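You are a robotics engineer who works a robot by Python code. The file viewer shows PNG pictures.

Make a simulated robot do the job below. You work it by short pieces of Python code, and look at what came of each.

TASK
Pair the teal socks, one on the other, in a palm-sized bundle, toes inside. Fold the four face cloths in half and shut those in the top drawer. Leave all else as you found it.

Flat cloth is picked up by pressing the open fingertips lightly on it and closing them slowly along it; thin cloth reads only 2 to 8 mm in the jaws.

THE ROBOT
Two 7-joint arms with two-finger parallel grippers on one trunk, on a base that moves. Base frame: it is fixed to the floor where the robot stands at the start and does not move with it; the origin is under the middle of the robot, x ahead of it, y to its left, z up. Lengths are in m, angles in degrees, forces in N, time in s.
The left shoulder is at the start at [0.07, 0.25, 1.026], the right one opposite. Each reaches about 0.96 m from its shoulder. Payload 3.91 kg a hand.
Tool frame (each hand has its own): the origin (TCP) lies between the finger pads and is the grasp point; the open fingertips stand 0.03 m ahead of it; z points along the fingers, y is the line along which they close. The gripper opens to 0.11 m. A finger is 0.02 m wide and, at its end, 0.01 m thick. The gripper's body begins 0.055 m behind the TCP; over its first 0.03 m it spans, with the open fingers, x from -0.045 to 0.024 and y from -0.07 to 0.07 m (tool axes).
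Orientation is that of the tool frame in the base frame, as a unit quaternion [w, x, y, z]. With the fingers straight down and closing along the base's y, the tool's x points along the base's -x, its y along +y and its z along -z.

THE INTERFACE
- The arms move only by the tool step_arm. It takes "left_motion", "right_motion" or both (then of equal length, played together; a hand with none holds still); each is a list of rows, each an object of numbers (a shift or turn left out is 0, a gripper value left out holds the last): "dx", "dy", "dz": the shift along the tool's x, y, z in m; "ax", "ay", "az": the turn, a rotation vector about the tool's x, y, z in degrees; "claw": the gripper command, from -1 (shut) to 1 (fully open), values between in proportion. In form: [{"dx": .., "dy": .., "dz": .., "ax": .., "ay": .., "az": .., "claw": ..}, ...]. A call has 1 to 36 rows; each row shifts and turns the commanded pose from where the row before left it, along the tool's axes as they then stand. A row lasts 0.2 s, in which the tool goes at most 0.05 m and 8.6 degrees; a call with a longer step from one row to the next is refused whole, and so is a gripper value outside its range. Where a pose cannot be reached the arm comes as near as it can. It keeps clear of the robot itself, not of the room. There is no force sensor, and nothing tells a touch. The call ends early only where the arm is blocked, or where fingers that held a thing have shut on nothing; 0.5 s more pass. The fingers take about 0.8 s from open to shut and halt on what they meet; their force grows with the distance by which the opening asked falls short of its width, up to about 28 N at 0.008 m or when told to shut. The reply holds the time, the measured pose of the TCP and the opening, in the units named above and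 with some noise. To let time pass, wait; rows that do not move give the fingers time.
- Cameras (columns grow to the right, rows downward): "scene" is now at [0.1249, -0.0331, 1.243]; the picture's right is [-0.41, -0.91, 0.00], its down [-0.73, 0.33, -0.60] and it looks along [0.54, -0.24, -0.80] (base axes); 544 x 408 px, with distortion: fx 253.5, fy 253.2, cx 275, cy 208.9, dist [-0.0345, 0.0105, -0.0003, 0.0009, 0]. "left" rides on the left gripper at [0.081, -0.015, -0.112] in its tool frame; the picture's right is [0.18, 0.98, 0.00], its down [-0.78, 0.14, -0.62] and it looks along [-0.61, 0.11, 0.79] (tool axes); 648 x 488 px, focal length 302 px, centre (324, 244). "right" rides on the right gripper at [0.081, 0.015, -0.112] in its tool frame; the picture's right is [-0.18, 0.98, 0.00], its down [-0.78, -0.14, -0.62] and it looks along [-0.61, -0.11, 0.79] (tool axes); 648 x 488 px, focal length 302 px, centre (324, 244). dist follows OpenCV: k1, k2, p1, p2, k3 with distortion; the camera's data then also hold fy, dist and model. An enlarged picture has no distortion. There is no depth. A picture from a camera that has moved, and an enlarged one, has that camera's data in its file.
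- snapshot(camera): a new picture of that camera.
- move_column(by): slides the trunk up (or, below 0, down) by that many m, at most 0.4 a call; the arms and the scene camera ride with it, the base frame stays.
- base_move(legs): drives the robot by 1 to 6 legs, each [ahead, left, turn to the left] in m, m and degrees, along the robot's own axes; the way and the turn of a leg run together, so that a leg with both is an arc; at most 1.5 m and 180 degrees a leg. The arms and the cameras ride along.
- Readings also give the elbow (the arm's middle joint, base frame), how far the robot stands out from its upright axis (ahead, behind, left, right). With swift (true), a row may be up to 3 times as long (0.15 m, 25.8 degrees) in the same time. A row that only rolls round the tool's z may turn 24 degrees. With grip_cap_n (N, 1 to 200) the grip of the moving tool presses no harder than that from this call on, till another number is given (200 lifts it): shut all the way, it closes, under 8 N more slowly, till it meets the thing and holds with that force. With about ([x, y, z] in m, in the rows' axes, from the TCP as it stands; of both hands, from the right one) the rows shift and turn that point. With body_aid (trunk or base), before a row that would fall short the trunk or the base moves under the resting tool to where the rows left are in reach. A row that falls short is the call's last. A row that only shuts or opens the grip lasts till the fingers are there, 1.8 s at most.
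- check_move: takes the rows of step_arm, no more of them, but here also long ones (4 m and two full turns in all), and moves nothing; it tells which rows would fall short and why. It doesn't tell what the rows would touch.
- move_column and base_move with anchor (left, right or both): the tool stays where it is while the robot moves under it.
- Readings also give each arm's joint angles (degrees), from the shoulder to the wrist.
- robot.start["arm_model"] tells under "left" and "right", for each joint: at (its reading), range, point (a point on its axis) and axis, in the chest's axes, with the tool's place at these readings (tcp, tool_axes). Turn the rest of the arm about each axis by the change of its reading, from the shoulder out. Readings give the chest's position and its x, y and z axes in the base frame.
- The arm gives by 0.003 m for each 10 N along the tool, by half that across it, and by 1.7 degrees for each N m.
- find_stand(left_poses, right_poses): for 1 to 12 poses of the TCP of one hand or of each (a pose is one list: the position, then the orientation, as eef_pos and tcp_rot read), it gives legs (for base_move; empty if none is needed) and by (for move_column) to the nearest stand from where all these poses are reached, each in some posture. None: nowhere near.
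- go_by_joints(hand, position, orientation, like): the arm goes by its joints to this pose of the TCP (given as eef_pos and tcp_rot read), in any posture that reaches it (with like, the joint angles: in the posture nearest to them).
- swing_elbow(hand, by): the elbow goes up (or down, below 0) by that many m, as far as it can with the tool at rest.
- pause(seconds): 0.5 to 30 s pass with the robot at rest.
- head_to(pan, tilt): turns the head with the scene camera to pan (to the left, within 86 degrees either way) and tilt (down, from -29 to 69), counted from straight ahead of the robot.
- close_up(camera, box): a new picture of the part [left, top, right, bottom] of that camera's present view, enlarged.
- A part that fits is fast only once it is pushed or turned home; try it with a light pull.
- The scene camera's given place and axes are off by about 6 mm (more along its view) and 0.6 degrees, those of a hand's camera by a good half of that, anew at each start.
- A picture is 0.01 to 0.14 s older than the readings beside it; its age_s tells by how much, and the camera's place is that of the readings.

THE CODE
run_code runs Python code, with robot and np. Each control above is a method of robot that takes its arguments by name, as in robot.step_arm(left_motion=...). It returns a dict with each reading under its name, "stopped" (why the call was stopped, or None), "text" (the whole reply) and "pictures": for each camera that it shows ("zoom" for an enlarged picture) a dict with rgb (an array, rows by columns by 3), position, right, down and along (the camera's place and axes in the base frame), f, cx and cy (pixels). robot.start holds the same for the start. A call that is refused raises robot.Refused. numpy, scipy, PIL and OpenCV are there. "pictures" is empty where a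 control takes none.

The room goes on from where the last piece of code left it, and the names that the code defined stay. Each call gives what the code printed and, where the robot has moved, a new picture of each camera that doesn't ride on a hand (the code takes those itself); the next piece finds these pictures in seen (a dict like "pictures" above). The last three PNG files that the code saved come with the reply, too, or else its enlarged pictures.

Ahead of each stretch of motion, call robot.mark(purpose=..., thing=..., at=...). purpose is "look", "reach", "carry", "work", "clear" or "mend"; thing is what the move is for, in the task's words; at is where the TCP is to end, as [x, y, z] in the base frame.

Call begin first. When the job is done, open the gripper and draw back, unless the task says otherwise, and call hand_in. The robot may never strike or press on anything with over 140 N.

Request:
begin()

```text
The code runs in /workdir/runs/start0.
t: 0.0
left_eef_pos: [0.4968, 0.0385, 0.9148]
left_tcp_rot: [0.0, 0.001, 1.0, 0.0]
left_finger_gap: 0.11
left_joint angles: [95.0, 25.4, -83.3, 109.2, 97.1, -96.7, 84.4]
left_elbow: [0.4381, 0.4029, 1.06]
right_eef_pos: [0.4111, -0.36, 0.8942]
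right_tcp_rot: [-0.001, -0.004, 1.0, -0.002]
right_finger_gap: 0.11
right_joint angles: [89.1, 78.2, -77.9, 130.5, -83.0, 98.8, -127.6]
right_elbow: [0.171, -0.6371, 1.0282]
trunk travel left (down, up): [-0.461, 0.479]
robot x, y, heading: [-0.0, -0.0027, 0.0]
stands out: [0.54, 0.29, 0.47, 0.71]
chest position: [0.0036, -0.0014, 1.0252]
chest axes: [[1.0, 0.0, -0.0033], [0.0, 1.0, 0.0012], [0.0033, -0.0012, 1.0]]
head pan, tilt: [-24.1, 53.2]
at 0 s; pictures: scene
```

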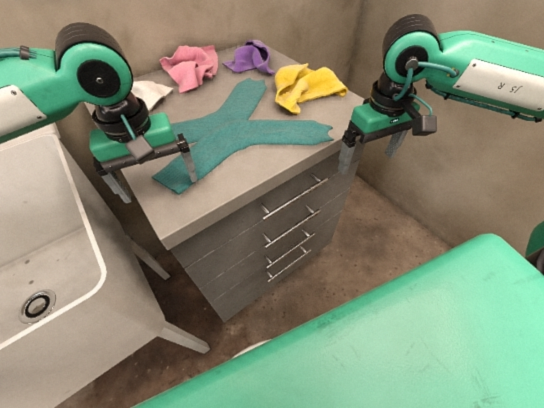

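```python
from PIL import Image
import json
print(robot.start.keys())
print({k:(v if k!='pictures' else None) for k,v in robot.start.items() if k not in('pictures','text')})
def sv(p,name,s=1):
    im=Image.fromarray(p['rgb'])
    if s!=1: im=im.resize((int(im.width*s),int(im.height*s)),Image.LANCZOS)
    im.save(name)
r=robot.snapshot(camera='left'); pl=r['pictures']['left']; sv(pl,'l.png',1.5)
r=robot.snapshot(camera='right'); pr=r['pictures']['right']; sv(pr,'r.png',1.5)
r=robot.close_up(camera='scene',box=[110,20,380,222]); pz=r['pictures']['zoom']; sv(pz,'z.png',1)
print({k:v for k,v in pz.items() if k!='rgb'},pz['rgb'].shape)
print({k:v for k,v in robot.start['pictures']['scene'].items() if k!='rgb'})
```

```text
dict_keys(['stopped', 'text', 't', 'left_eef_pos', 'left_tcp_rot', 'left_finger_gap', 'left_joint angles', 'left_elbow', 'right_eef_pos', 'right_tcp_rot', 'right_finger_gap', 'right_joint angles', 'right_elbow', 'trunk travel left (down, up)', 'robot x, y, heading', 'stands out', 'chest position', 'chest axes', 'head pan, tilt', 'pictures', 'arm_model'])
{'stopped': None, 't': 0.0, 'left_eef_pos': [0.4968, 0.0385, 0.9148], 'left_tcp_rot': [0.0, 0.001, 1.0, 0.0], 'left_finger_gap': 0.11, 'left_joint angles': [95.0, 25.4, -83.3, 109.2, 97.1, -96.7, 84.4], 'left_elbow': [0.4381, 0.4029, 1.06], 'right_eef_pos': [0.4111, -0.36, 0.8942], 'right_tcp_rot': [-0.001, -0.004, 1.0, -0.002], 'right_finger_gap': 0.11, 'right_joint angles': [89.1, 78.2, -77.9, 130.5, -83.0, 98.8, -127.6], 'right_elbow': [0.171, -0.6371, 1.0282], 'trunk travel left (down, up)': [-0.461, 0.479], 'robot x, y, heading': [-0.0, -0.0027, 0.0], 'stands out': [0.54, 0.29, 0.47, 0.71], 'chest position': [0.0036, -0.0014, 1.0252], 'chest axes': [[1.0, 0.0, -0.0033], [0.0, 1.0, 0.0012], [0.0033, -0.0012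, 1.0]], 'head pan, tilt': [-24.1, 53.2], 'arm_model': {'left': {'at': [95.03, 25.36, -83.3, 109.16, 97.08, -96.71, 84.42], 'range': [[-66.0, 170.0], [-23.0, 147.0], [-147.0, 147.0], [2.0, 144.0], [-164.0, 164.0], [-115.0, 115.0], [-172.0, 172.0]], 'point': [[0.0666, 0.1756, 0.0003], [0.0666, 0.2512, 0.0003], [0.1745, 0.3027, 0.0101], [0.4348, 0.4047, 0.0361], [0.4657, 0.2899, 0.0529], [0.4896, 0.0413, 0.0832], [0.4899, 0.0411, 0.0282]], 'axis': [[0.0, -1.0, 0.0012], [-0.091, 0.0012, 0.9959], [-0.8999, -0.4285, -0.0817], [0.1402, -0.1067, -0.9844], [-0.0948, 0.9882, -0.1206], [-0.9953, -0.0962, -0.0061], [-0.0064, 0.0032, 1.0]], 'slides': [False, False, False, False, False, False, False], 'tcp': [0.4908, 0.0407, -0.1068], 'tool_axes': [[-1.0, 0.001, -0.0064], [0.001, 1.0, -0.0032], [0.0064, -0.0032, -1.0]]}, 'right': {'at': [89.1, 78.16, -77.87, 130.49, -83.04, 98.79, -127.65], 'range': [[-66.0, 170.0], [-23.0, 147.0], [-147.0, 147.0], [2.0, 144.0], [-164.0, 164.0], [-115.0, 115.0], [-172.0, 172.0]], 'point': [[0.0666, -0.1732, 0.0008], [0.0666, -0.2488, 0.0009], [0.0912, -0.3662, 0.0007], [0.1678, -0.6362, 0.0043], [0.254, -0.5552, 0.0248], [0.4041, -0.3568, 0.0629], [0.4044, -0.3571, 0.0079]], 'axis': [[0.0, -1.0, 0.0012], [-0.0124, -0.0012, -0.9999], [0.2052, -0.9787, -0.0013], [-0.1936, -0.0419, 0.9802], [0.5963, 0.7883, 0.1515], [-0.7968, 0.6042, -0.0078], [0.0054, -0.0058, -1.0]], 'slides': [False, False, False, False, False, False, False], 'tcp': [0.4051, -0.3579, -0.1271], 'tool_axes': [[-1.0, -0.0082, -0.0053], [-0.0082, 0.9999, -0.0058], [0.0054, -0.0058, -1.0]]}}}
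{'position': array([ 0.1249, -0.0331,  1.243 ]), 'right': array([-4.08e-01, -9.13e-01,  3.00e-04]), 'down': array([-0.7329,  0.3274, -0.5964]), 'along': array([ 0.5444, -0.2435, -0.8027]), 'f': 499.0, 'cx': 333.6, 'cy': 382.5, 'age_s': 0.029} (410, 544, 3)
{'position': array([ 0.1249, -0.0331,  1.243 ]), 'right': array([-4.08e-01, -9.13e-01,  3.00e-04]), 'down': array([-0.7329,  0.3274, -0.5964]), 'along': array([ 0.5444, -0.2435, -0.8027]), 'f': 253.5, 'cx': 275.0, 'cy': 208.9, 'fy': 253.2, 'dist': array([-0.0345,  0.0105, -0.0003,  0.0009,  0.    ]), 'model': 'radial', 'age_s': 0.029}
at 0 s; pictures: l.png, r.png, z.png
```

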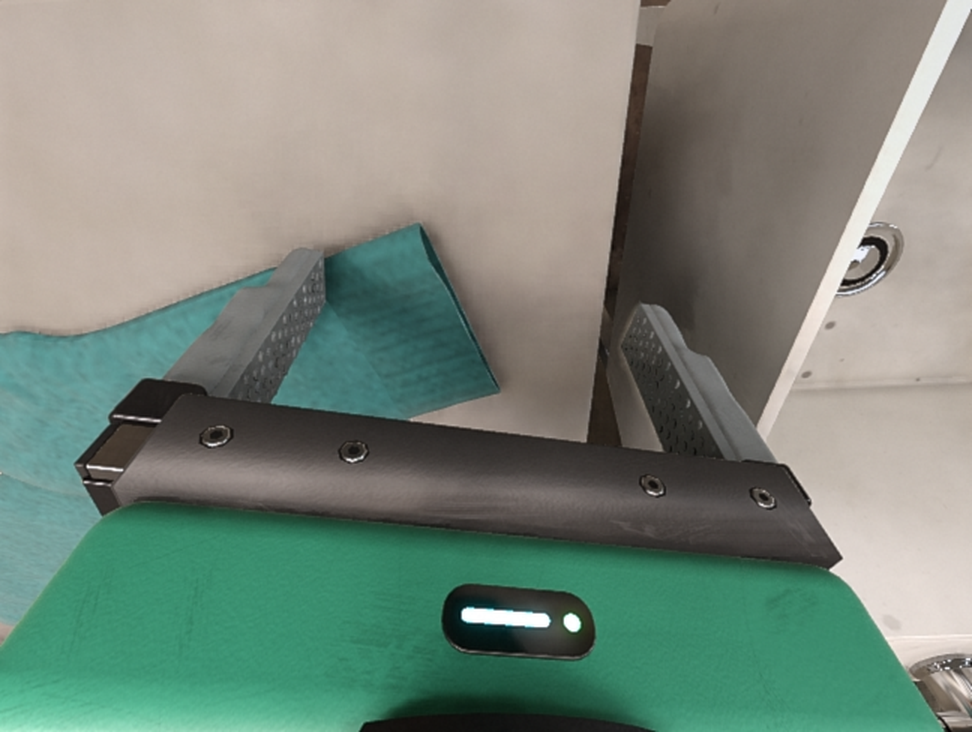

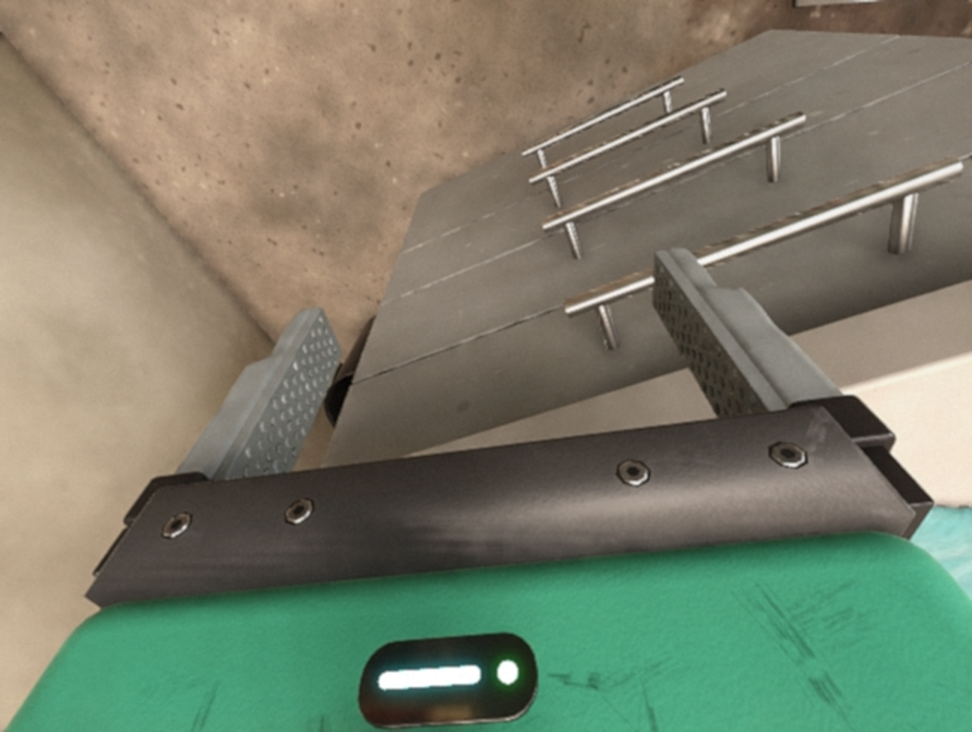

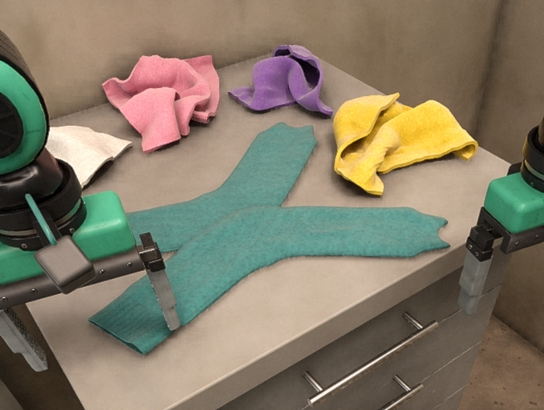

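```python
import cv2
def ray(p,u,v):
    if 'dist' in p and p.get('dist') is not None:
        K=np.array([[p['f'],0,p['cx']],[0,p.get('fy',p['f']),p['cy']],[0,0,1.]])
        x,y=cv2.undistortPoints(np.array([[[u,v]]],float),K,np.array(p['dist'],float))[0,0]
    else:
        x=(u-p['cx'])/p['f']; y=(v-p['cy'])/p['f']
    d=np.array(p['along'])+x*np.array(p['right'])+y*np.array(p['down'])
    return np.array(p['position'],float),d/np.linalg.norm(d)
def onz(p,u,v,z):
    o,d=ray(p,u,v); return o+d*(z-o[2])/d[2]
def tri(*obs):
    A=np.zeros((3,3));b=np.zeros(3);R=[]
    for p,u,v in obs:
        o,d=ray(p,u,v);M=np.eye(3)-np.outer(d,d);A+=M;b+=M@o;R.append((o,M))
    X=np.linalg.solve(A,b)
    return X,[float(np.linalg.norm(M@(X-o))) for o,M in R]
def proj(p,X):
    X=np.atleast_2d(X)-np.array(p['position'])
    c=np.stack([X@np.array(p['right']),X@np.array(p['down']),X@np.array(p['along'])],1)
    x=c[:,0]/c[:,2];y=c[:,1]/c[:,2]
    if p.get('dist') is not None:
        k1,k2,p1,p2,k3=p['dist'];r2=x*x+y*y;f=1+k1*r2+k2*r2*r2+k3*r2**3
        x,y=x*f+2*p1*x*y+p2*(r2+2*x*x),y*f+p1*(r2+2*y*y)+2*p2*x*y
    return np.stack([p['cx']+p['f']*x,p['cy']+p.get('fy',p['f'])*y],1)
np.set_printoptions(precision=4,suppress=True)
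def zoom(box,cam='scene'):
    return robot.close_up(camera=cam,box=box)['pictures']['zoom']
z1=zoom([110,130,250,260]); sv(z1,'z1.png',1.7)
z2=zoom([240,100,380,230]); sv(z2,'z2.png',1.7)
z3=zoom([130,25,360,125]); sv(z3,'z3.png',1.9)
print(z1['rgb'].shape,z2['rgb'].shape,z3['rgb'].shape)
print({k:v for k,v in pl.items() if k!='rgb'});print({k:v for k,v in pr.items() if k!='rgb'})
```

```text
(410, 544, 3) (410, 544, 3) (410, 544, 3)
{'position': array([0.4157, 0.0237, 1.0262]), 'right': array([-0.1784,  0.984 , -0.0027]), 'down': array([0.7758, 0.1423, 0.6148]), 'along': array([ 0.6053,  0.1076, -0.7887]), 'f': 302.0, 'cx': 324.0, 'cy': 244.0, 'age_s': 0.027}
{'position': array([ 0.3302, -0.3451,  1.0065]), 'right': array([ 0.1687,  0.9856, -0.0053]), 'down': array([ 0.7776, -0.1298,  0.6152]), 'along': array([ 0.6058, -0.1079, -0.7883]), 'f': 302.0, 'cx': 324.0, 'cy': 244.0, 'age_s': 0.021}
at 0 s; pictures: z1.png, z2.png, z3.png
```

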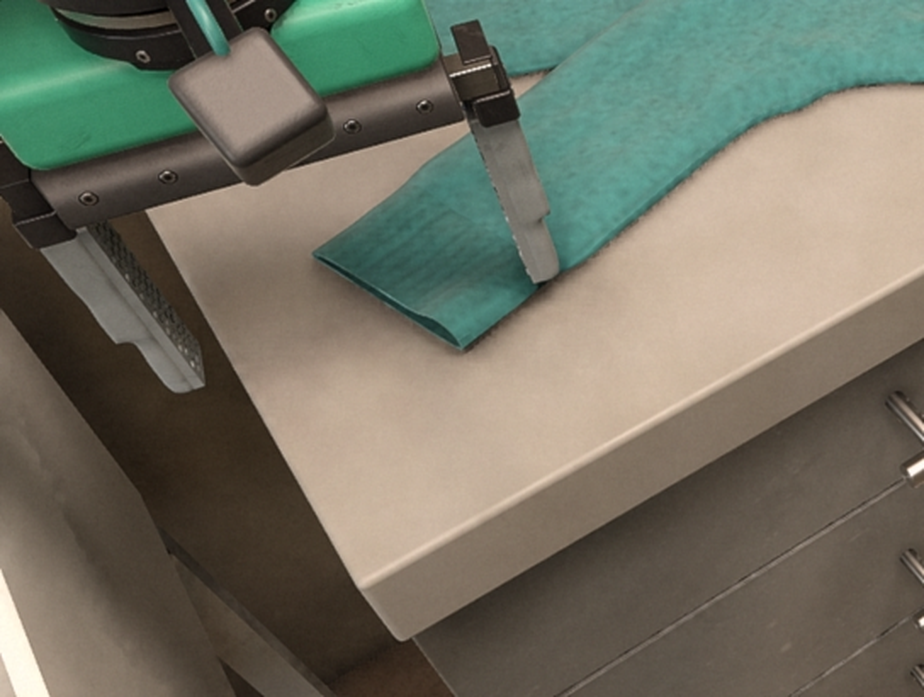

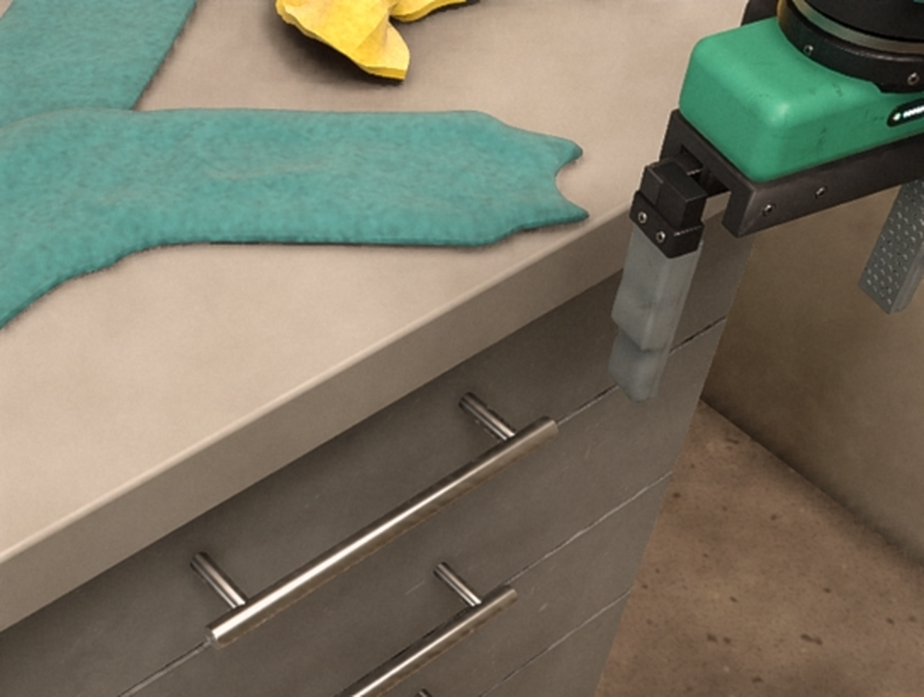

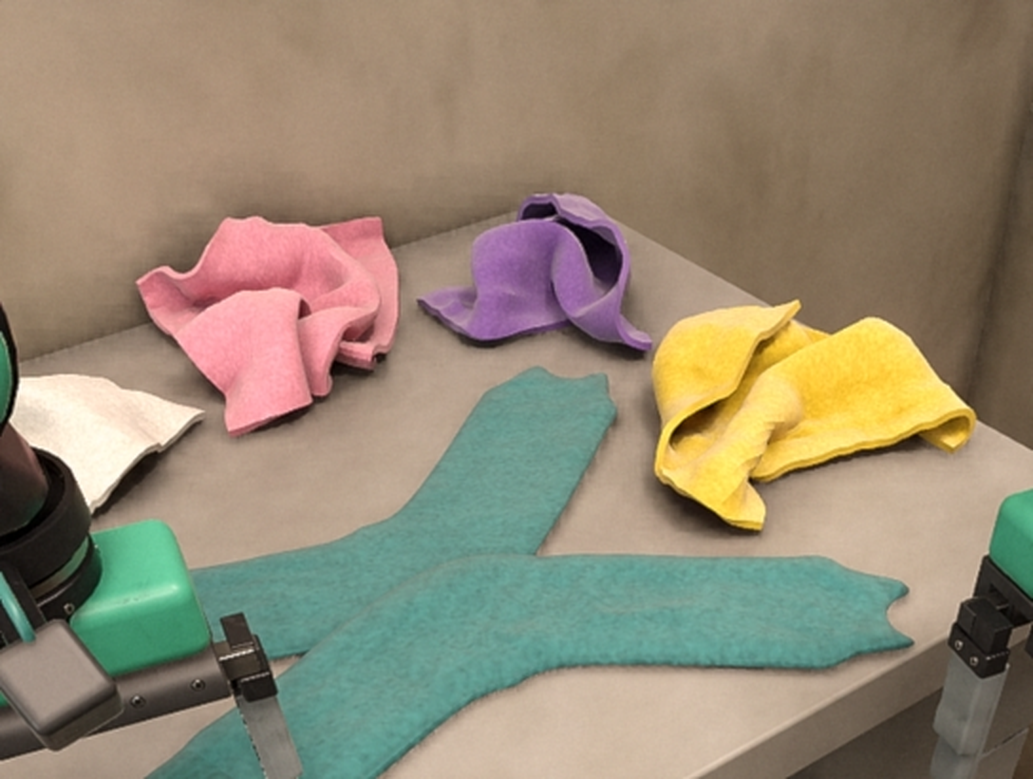

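```python
s=1.7
print(tri((pl,419/1.5,224/1.5),(z1,464/s,349/s)))
print(tri((pl,498/1.5,391/1.5),(z1,314/s,254/s)))
# handle ends
print('handle R',tri((pr,568/1.5,309/1.5),(z2,553/s,427/s)))
print('handle L',tri((pr,960/1.5,168/1.5),(z2,212/s,636/s)))
print('post R',tri((pr,611/1.5,346/1.5),(z2,466/s,400/s)))
print('post L',tri((pr,899/1.5,250/1.5),(z2,198/s,559/s)))
print('handle2 R',tri((pr,545/1.5,227/1.5),(z2,513/s,592/s)))
```

```text
(array([0.4758, 0.0091, 0.8765]), [0.0020827018620052855, 0.002082701862005348])
(array([0.5339, 0.0484, 0.8876]), [0.0013163558226178752, 0.0013163558226178748])
handle R (array([ 0.4629, -0.3237,  0.7907]), [0.0012158803654632303, 0.0012158803654632902])
handle L (array([ 0.4236, -0.138 ,  0.7819]), [8.603799262542057e-05, 8.603799262552545e-05])
post R (array([ 0.498 , -0.299 ,  0.7845]), [0.0001342330908815197, 0.00013423309088169774])
post L (array([ 0.4643, -0.1485,  0.7799]), [0.00042782077412893547, 0.0004278207741290157])
handle2 R (array([ 0.4657, -0.3245,  0.6599]), [0.0024338834909716236, 0.0024338834909714883])
at 0 s; pictures: none, as the robot has not moved
```

```python
from PIL import ImageDraw
def plan(p,z,xr=(0.35,1.05),yr=(-0.55,0.2),res=0.0008,name='plan.png',grid=0.05,marks=(),ret=False):
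    xs=np.arange(xr[1],xr[0],-res); ys=np.arange(yr[1],yr[0],-res)
    X,Y=np.meshgrid(xs,ys,indexing='ij')
    P=np.stack([X.ravel(),Y.ravel(),np.full(X.size,z)],1)
    uv=proj(p,P).astype(np.float32)
    dep=(P-np.array(p['position']))@np.array(p['along'])
    uv[dep<0.01]=-1e4
    im=cv2.remap(p['rgb'],uv[:,0].reshape(X.shape),uv[:,1].reshape(X.shape),cv2.INTER_CUBIC)
    if ret: return im
    I=Image.fromarray(im); d=ImageDraw.Draw(I,'RGBA')
    for x in np.arange(np.ceil(xr[0]/grid)*grid,xr[1],grid):
        r_=(xr[1]-x)/res; d.line([0,r_,I.width,r_],fill=(0,0,255,60)); d.text((2,r_),'%.2f'%x,fill=(255,255,0,255))
    for y in np.arange(np.ceil(yr[0]/grid)*grid,yr[1],grid):
        c=(yr[1]-y)/res; d.line([c,0,c,I.height],fill=(0,0,255,60)); d.text((c+2,2),'%.2f'%y,fill=(255,255,0,255))
    for m in marks:
        r_=(xr[1]-m[0])/res;c=(yr[1]-m[1])/res; d.ellipse([c-3,r_-3,c+3,r_+3],outline=(255,0,0,255))
    I.save(name)
z4=zoom([90,15,400,265])
plan(z4,0.875)
sv(z4,'z4.png',1.8)
```

```text
at 0 s; pictures: plan.png, z4.png
```

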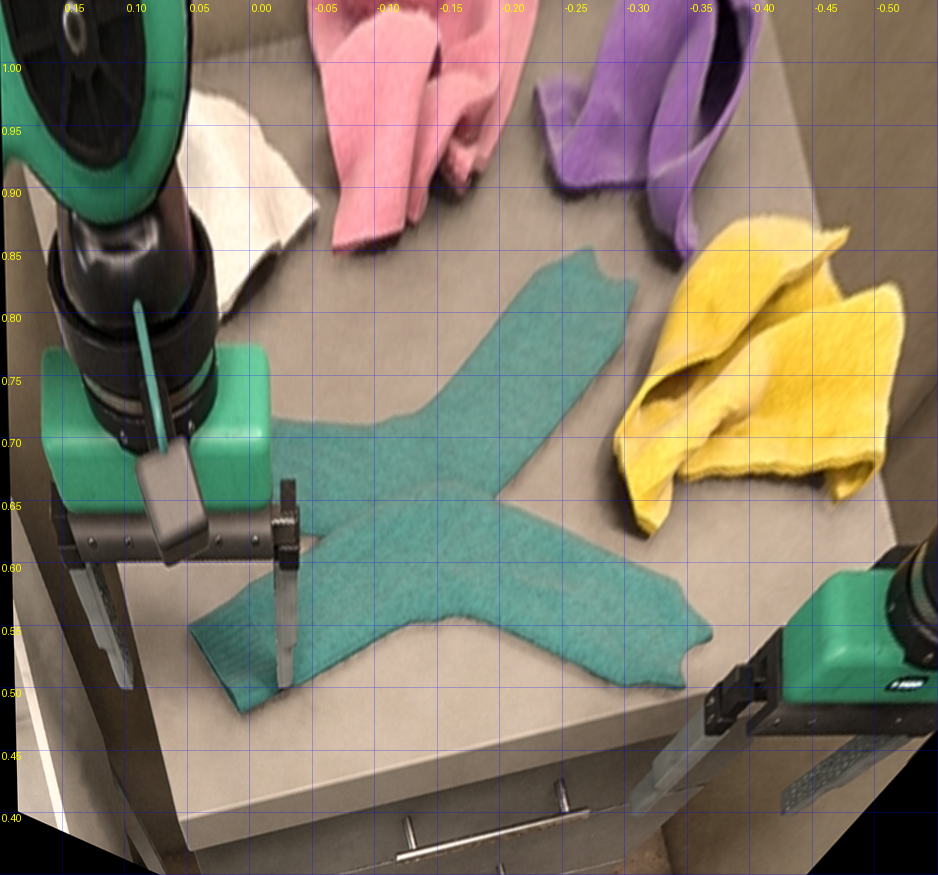

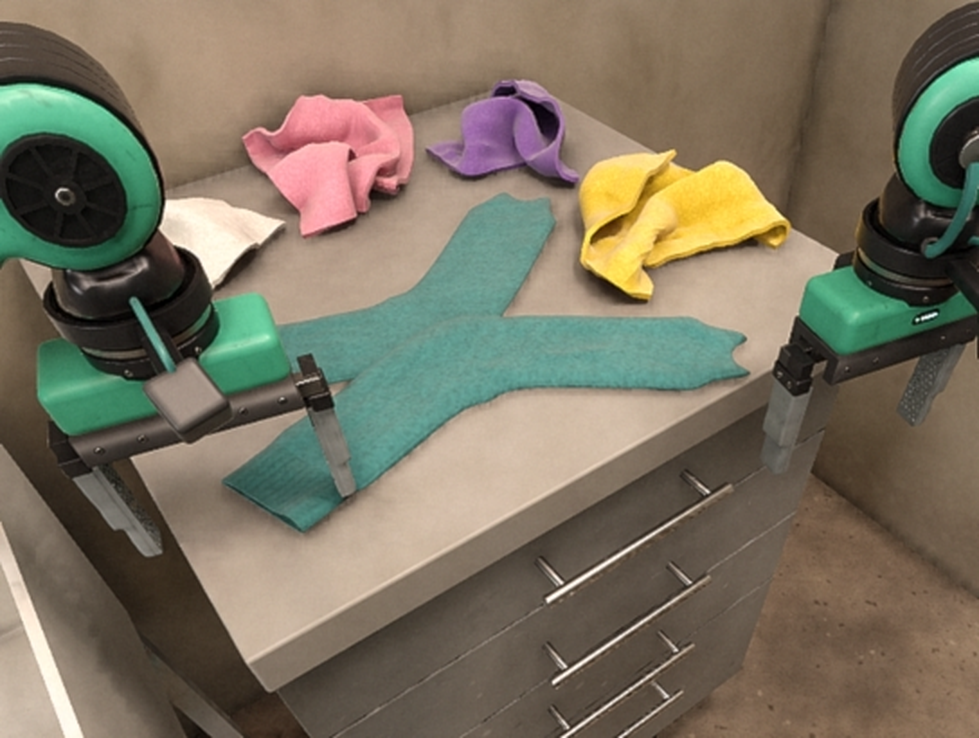

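```python
ps=robot.snapshot(camera='scene')['pictures']['scene']
sv(ps,'s.png',2)
for n,(u,v) in dict(wall1=(358,178),wall2=(452,245),cabL=(224,321),cabR=(331,241),sinkleg=(205,350),sinkleg2=(166,277),base=(250,348)).items():
    print(n,onz(ps,u,v,0.0))
plan(ps,0.0,xr=(-0.2,1.3),yr=(-1.3,0.6),res=0.002,name='floor.png',grid=0.1)
```

```text
wall1 [ 0.977  -1.0271  0.    ]
wall2 [ 0.3341 -1.2109  0.    ]
cabL [0.4737 0.0693 0.    ]
cabR [ 0.6358 -0.6047 -0.    ]
sinkleg [0.392  0.1819 0.    ]
sinkleg2 [0.7981 0.2785 0.    ]
base [ 0.3203 -0.0007  0.    ]
at 0 s; pictures: s.png, floor.png
```

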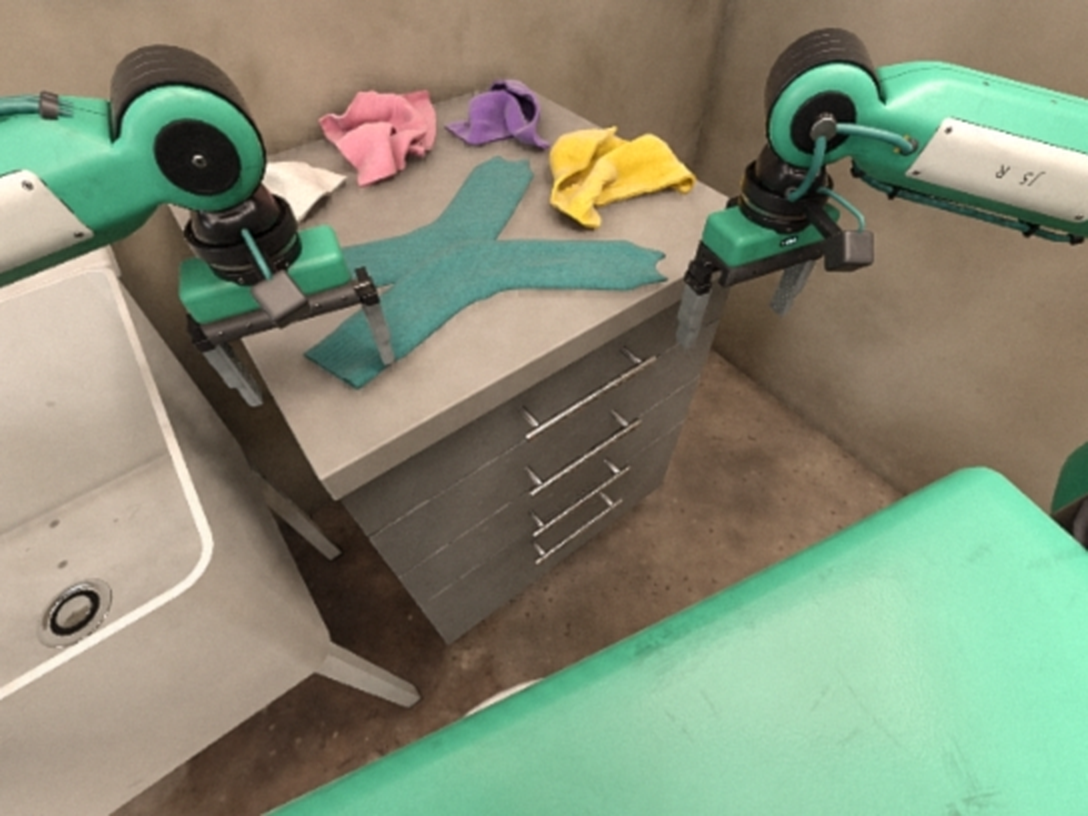

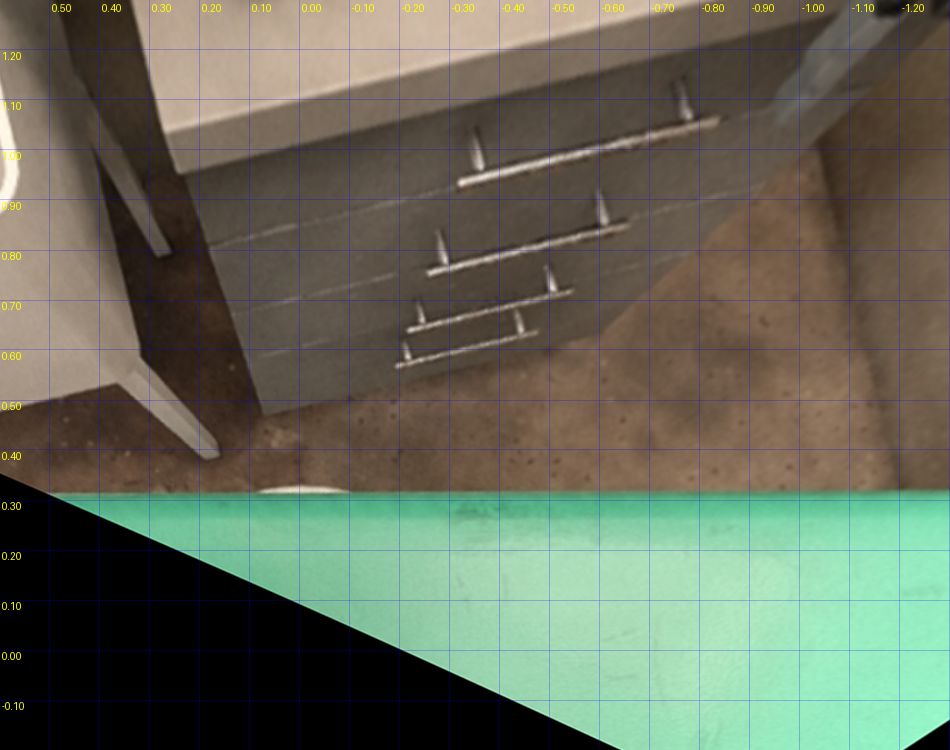

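```python
robot.mark(purpose='reach',thing='teal socks',at=[0.6,-0.15,1.16])
r=robot.move_column(by=0.25); print(r['text'])
r=robot.base_move(legs=[[0.085,-0.315,12.7]]); print(r['text'])
r=robot.head_to(pan=0,tilt=50); print(r['text'])
```

```text
t: 3.7
left_eef_pos: [0.4977, 0.0382, 1.164]
left_tcp_rot: [-0.001, 0.001, 1.0, 0.0]
left_finger_gap: 0.11
left_joint angles: [95.2, 25.3, -83.5, 109.1, 97.3, -96.6, 84.4]
left_elbow: [0.438, 0.4029, 1.31]
right_eef_pos: [0.4114, -0.3601, 1.1433]
right_tcp_rot: [-0.002, -0.004, 1.0, -0.001]
right_finger_gap: 0.11
right_joint angles: [89.7, 78.2, -78.5, 130.6, -82.8, 98.7, -127.6]
right_elbow: [0.1707, -0.638, 1.2782]
trunk travel left (down, up): [-0.711, 0.229]
robot x, y, heading: [-0.0, -0.0027, 0.0]
stands out: [0.54, 0.29, 0.47, 0.72]
chest position: [0.0046, -0.0017, 1.2742]
chest axes: [[1.0, 0.0, -0.0036], [0.0, 1.0, 0.0013], [0.0036, -0.0013, 1.0]]
head pan, tilt: [-24.1, 53.2]
t: 6.3
left_eef_pos: [0.5964, -0.1682, 1.1646]
left_tcp_rot: [-0.001, -0.103, 0.995, 0.001]
left_finger_gap: 0.11
left_joint angles: [95.3, 25.3, -83.4, 109.1, 97.3, -96.7, 84.4]
left_elbow: [0.463, 0.178, 1.3109]
right_eef_pos: [0.5942, -0.5761, 1.1436]
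right_tcp_rot: [-0.002, -0.107, 0.994, -0.001]
right_finger_gap: 0.11
right_joint angles: [89.7, 78.2, -78.4, 130.4, -82.8, 98.8, -127.7]
right_elbow: [0.4151, -0.8957, 1.2779]
trunk travel left (down, up): [-0.709, 0.231]
robot x, y, heading: [0.1164, -0.3049, 12.0]
stands out: [0.54, 0.29, 0.47, 0.72]
chest position: [0.1219, -0.3083, 1.2741]
chest axes: [[0.9786, 0.2056, -0.0036], [-0.2056, 0.9786, 0.0021], [0.0039, -0.0013, 1.0]]
head pan, tilt: [-24.1, 53.2]
t: 7.6
left_eef_pos: [0.5958, -0.1668, 1.1648]
left_tcp_rot: [-0.001, -0.103, 0.995, 0.0]
left_finger_gap: 0.11
left_joint angles: [95.3, 25.3, -83.4, 109.1, 97.3, -96.7, 84.4]
left_elbow: [0.463, 0.178, 1.3109]
right_eef_pos: [0.5939, -0.5746, 1.1442]
right_tcp_rot: [-0.001, -0.108, 0.994, -0.001]
right_finger_gap: 0.11
right_joint angles: [89.8, 78.2, -78.4, 130.5, -82.8, 98.8, -127.7]
right_elbow: [0.415, -0.895, 1.2781]
trunk travel left (down, up): [-0.709, 0.231]
robot x, y, heading: [0.1163, -0.3048, 12.0]
stands out: [0.54, 0.29, 0.47, 0.72]
chest position: [0.1215, -0.3072, 1.2741]
chest axes: [[0.9786, 0.2058, -0.0034], [-0.2058, 0.9786, 0.0012], [0.0036, -0.0005, 1.0]]
head pan, tilt: [0.1, 50.1]
at 8 s; pictures: scene
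```

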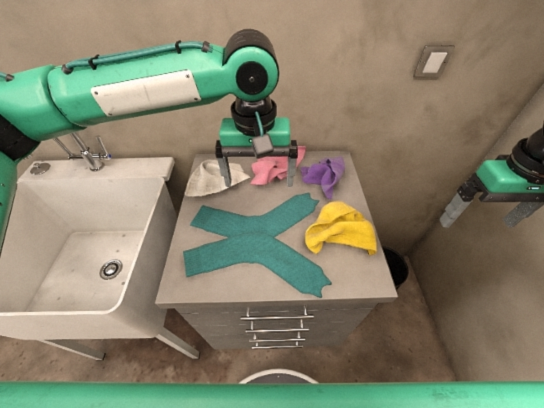

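```python
z5=zoom([150,135,400,320]); sv(z5,'z5.png',2)
print({k:v for k,v in z5.items() if k!='rgb'})
pl2=robot.snapshot(camera='left')['pictures']['left']; sv(pl2,'l.png',1.5)
pr2=robot.snapshot(camera='right')['pictures']['right']; sv(pr2,'r.png',1.5)
```

```text
{'position': array([ 0.2502, -0.2802,  1.4962]), 'right': array([ 0.2074, -0.9783, -0.0012]), 'down': array([-0.7525, -0.1587, -0.6391]), 'along': array([ 0.6251,  0.1335, -0.7691]), 'f': 544.2, 'cx': 272.4, 'cy': 163.7, 'age_s': 0.034}
at 8 s; pictures: z5.png, l.png, r.png
```

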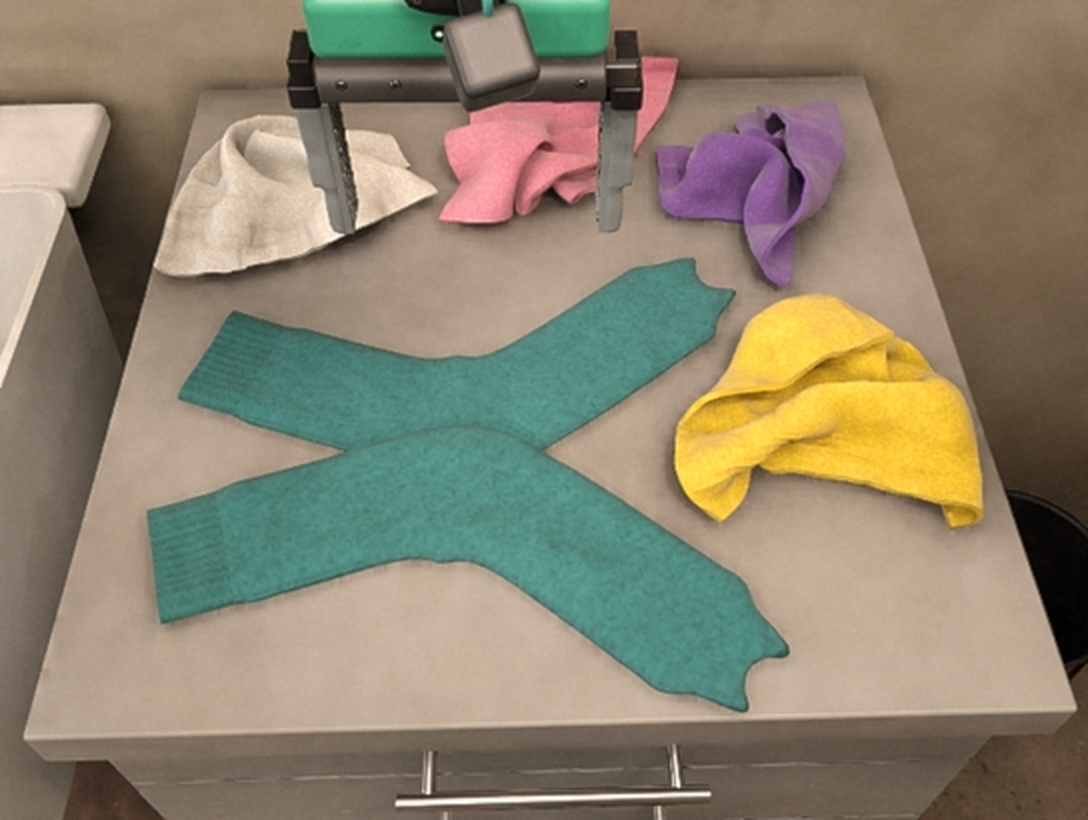

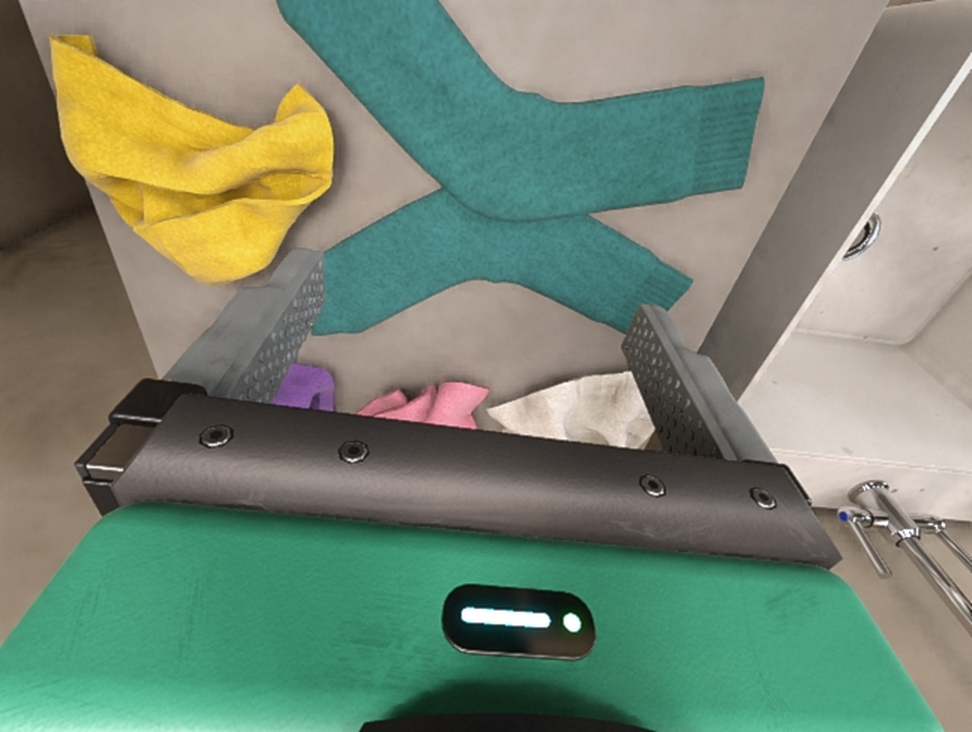

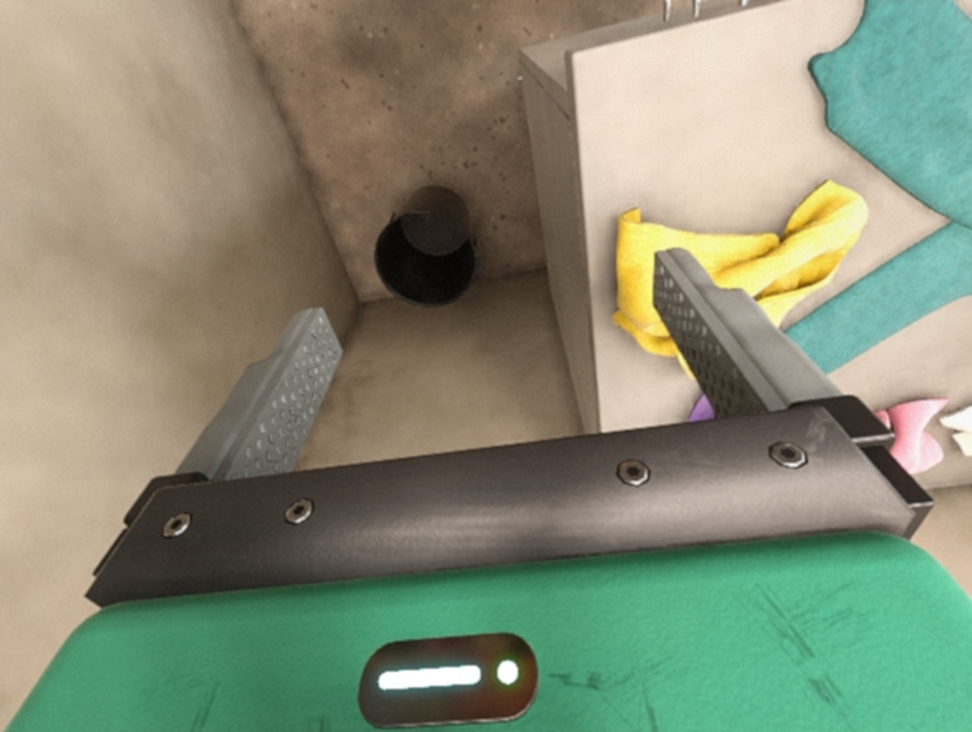

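```python
A=lambda u,v:(z5,u/2,v/2); L=lambda u,v:(pl2,u/1.5,v/1.5); Rr=lambda u,v:(pr2,u/1.5,v/1.5)
for n,o in dict(cuffAf=[A(163,623),L(764,77)],cuffAb=[A(148,511),L(742,187)],cuffBf=[A(179,398),L(692,282)],crR=[A(545,450),L(442,187),Rr(950,222)],crR_LR=[L(442,187),Rr(950,222)],crL=[A(345,450),L(589,213)],corner=[A(1074,709),Rr(573,54)],toe=[A(789,652),Rr(809,64)],white=[A(439,191),L(487,409),Rr(940,420)],whiteLR=[L(487,409),Rr(940,420)],yel=[A(722,521),L(298,84),Rr(830,181)],yelLR=[L(298,84),Rr(830,181)],
  cuffAf_LL=[L(764,77),(pl,419/1.5,224/1.5)],cuffAb_LL=[L(742,187),(pl,498/1.5,391/1.5)],cuffAf_SS=[A(163,623),(z1,464/1.7,349/1.7)],cuffAb_SS=[A(148,511),(z1,314/1.7,254/1.7)],toeSS=[A(789,652),(z2,582/1.7,152/1.7)],cornerSS=[A(25,739),(z1,362/1.7,587/1.7)]).items():
    X,e=tri(*o); print(n,X,np.round(e,4))
```

```text
cuffAf [0.4768 0.0029 0.8835] [0.0011 0.0011]
cuffAb [0.545  0.0431 0.8847] [0. 0.]
cuffBf [0.6337 0.0619 0.8827] [0.0002 0.0002]
crR [ 0.636  -0.1936  0.8913] [0.0044 0.0043 0.004 ]
crR_LR [ 0.6363 -0.1894  0.8864] [0.0028 0.0028]
crL [ 0.6103 -0.068   0.8936] [0.0006 0.0006]
corner [ 0.5304 -0.5206  0.8948] [0.0006 0.0006]
toe [ 0.5301 -0.3635  0.8957] [0.0002 0.0002]
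white [ 0.8489 -0.0651  0.8998] [0.0048 0.0017 0.0039]
whiteLR [ 0.8493 -0.0626  0.8959] [0.0014 0.0014]
yel [ 0.6059 -0.3124  0.8954] [0.0047 0.0042 0.0029]
yelLR [ 0.6061 -0.3092  0.8922] [0.0022 0.0022]
cuffAf_LL [0.4761 0.0104 0.8724] [0.0006 0.0006]
cuffAb_LL [0.5462 0.0518 0.8722] [0.0009 0.0009]
cuffAf_SS [0.481  0.0075 0.8718] [0.0004 0.0004]
cuffAb_SS [0.5513 0.0501 0.8722] [0.0004 0.0004]
toeSS [ 0.5379 -0.367   0.8765] [0.0012 0.0012]
cornerSS [0.4016 0.0587 0.8637] [0.0004 0.0004]
at 8 s; pictures: none, as the robot has not moved
```

```python
from scipy.optimize import least_squares
from scipy.spatial.transform import Rotation as Rot
def corr(p,c):
    q=dict(p); M=np.stack([p['right'],p['down'],p['along']],1).astype(float)
    q['position']=np.array(p['position'])+M@c[:3]
    M2=M@Rot.from_rotvec(c[3:]).as_matrix()
    q['right'],q['down'],q['along']=M2.T
    return q
S1=lambda u,v:('s',z1,u/1.7,v/1.7); S2=lambda u,v:('s',z2,u/1.7,v/1.7); S3=lambda u,v:('s',z3,u/1.9,v/1.9); S5=lambda u,v:('s',z5,u/2,v/2)
L1=lambda u,v:('l',pl,u/1.5,v/1.5); L2=lambda u,v:('l',pl2,u/1.5,v/1.5); R1=lambda u,v:('r',pr,u/1.5,v/1.5); R2=lambda u,v:('r',pr2,u/1.5,v/1.5)
OBS=dict(cuffAf=[S5(163,623),L2(764,77),L1(419,224),S1(464,349)],cuffAb=[S5(148,511),L2(742,187),L1(498,391),S1(314,254)],
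 cuffBf=[S5(179,398),L2(692,282)],crR=[S5(545,450),L2(442,187),R2(950,222),S3(537,553)],crL=[S5(345,450),L2(589,213),S3(308,654)],
 corner=[S5(1074,709),R2(573,54)],toe=[S5(789,652),R2(809,64),S2(582,152)],white=[S5(439,191),L2(487,409),R2(940,420),S3(204,411)],
 yel=[S5(722,521),L2(298,84),R2(830,181),S3(760,529)],cornerL=[S5(25,739),S1(362,587)],
 hR=[R1(568,309),S2(553,427),S5(710,796)],hL=[R1(960,168),S2(212,636),S5(396,803)],pink=[S5(440,220),L2(489,389),R2(948,400),S3(229,433)])
names=list(OBS)
def unpack(x): return dict(s=x[:6],l=x[6:12],r=x[12:18]),x[18:].reshape(-1,3)
def res(x):
    C,P=unpack(x); out=[]
    for i,n in enumerate(names):
        for c,p,u,v in OBS[n]:
            out+=list((proj(corr(p,C[c]),P[i])[0]-[u,v])/p['f']/0.004)
    out+=list(C['s'][:3]/0.005)+list(C['s'][3:]/np.radians(0.5))
    for c in 'lr': out+=list(C[c][:3]/0.004)+list(C[c][3:]/np.radians(0.4))
    return np.array(out)
x0=np.concatenate([np.zeros(18)]+[tri(*[o[1:] for o in OBS[n]])[0] for n in names])
so=least_squares(res,x0,loss='soft_l1'); CAL,P=unpack(so.x)
for c in CAL: print(c,CAL[c][:3],np.degrees(CAL[c][3:]))
for n,p in zip(names,P): print(n,p)
print(np.sqrt(np.mean(so.fun**2)))
```

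```text
s [-0.0045  0.0002  0.0031] [-0.1041 -0.3093  0.2194]
l [ 0.0011  0.0026 -0.0014] [-0.2242  0.2774  0.1453]
r [-0.0043  0.0016  0.0028] [-0.1772 -0.2859  0.3296]
cuffAf [0.477  0.0131 0.8778]
cuffAb [0.5469 0.0546 0.8773]
cuffBf [0.6399 0.0775 0.8695]
crR [ 0.6441 -0.1864  0.8778]
crL [ 0.6172 -0.0549  0.8753]
corner [ 0.5371 -0.5208  0.8697]
toe [ 0.5369 -0.3573  0.8761]
white [ 0.8689 -0.0508  0.8815]
yel [ 0.6123 -0.3084  0.8822]
cornerL [0.3981 0.0624 0.8721]
hR [ 0.4789 -0.3277  0.7707]
hL [ 0.4328 -0.1337  0.77  ]
pink [ 0.8394 -0.06    0.88  ]
0.35070319069889266
at 8 s; pictures: none, as the robot has not moved
```

```python
TH=np.radians(13.4); T0=np.array([0.4676,-0.2292,0.]); RT=Rot.from_rotvec([0,0,TH]).as_matrix(); ZT=0.87
w2t=lambda X:(np.array(X,float)-T0)@RT
t2w=lambda X:np.array(X,float)@RT.T+T0
def toT(p,c):
    q=corr(p,CAL[c]); q['position']=w2t(q['position'])
    for k in('right','down','along'): q[k]=np.array(q[k])@RT
    return q
def shot(cam='scene',box=None):
    if box is None: p=robot.snapshot(camera=cam)['pictures'][cam]
    else: p=robot.close_up(camera=cam,box=[int(b) for b in box])['pictures']['zoom']
    return toT(p,cam[0])
def boxof(p,pts,m=4):
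    uv=proj(p,np.array(pts,float)); H,W=p['rgb'].shape[:2]
    return [max(0,uv[:,0].min()-m),max(0,uv[:,1].min()-m),min(W,uv[:,0].max()+m),min(H,uv[:,1].max()+m)]
def look(ur=(-0.03,0.66),vr=(-0.33,0.33),z=0.876,name='plan.png',res=0.0007,marks=(),raw=None):
    p=shot()
    b=boxof(p,[[u,v,zz] for u in ur for v in vr for zz in (z,z+0.03)])
    q=shot('scene',b); plan(q,z,ur,vr,res,name,marks=marks)
    if raw: sv(q,raw,2)
    return q
q0=look()
plan(toT(pl2,'l'),0.876,(-0.03,0.66),(-0.33,0.33),0.0007,'planl.png')
print(w2t([0.1163,-0.3048,0]), w2t(P[names.index('hR')]),w2t(P[names.index('hL')]))
```

```text
[-0.3593  0.0079  0.    ] [-0.0119 -0.0985  0.7707] [-0.0117  0.101   0.77  ]
at 8 s; pictures: plan.png, planl.png
```

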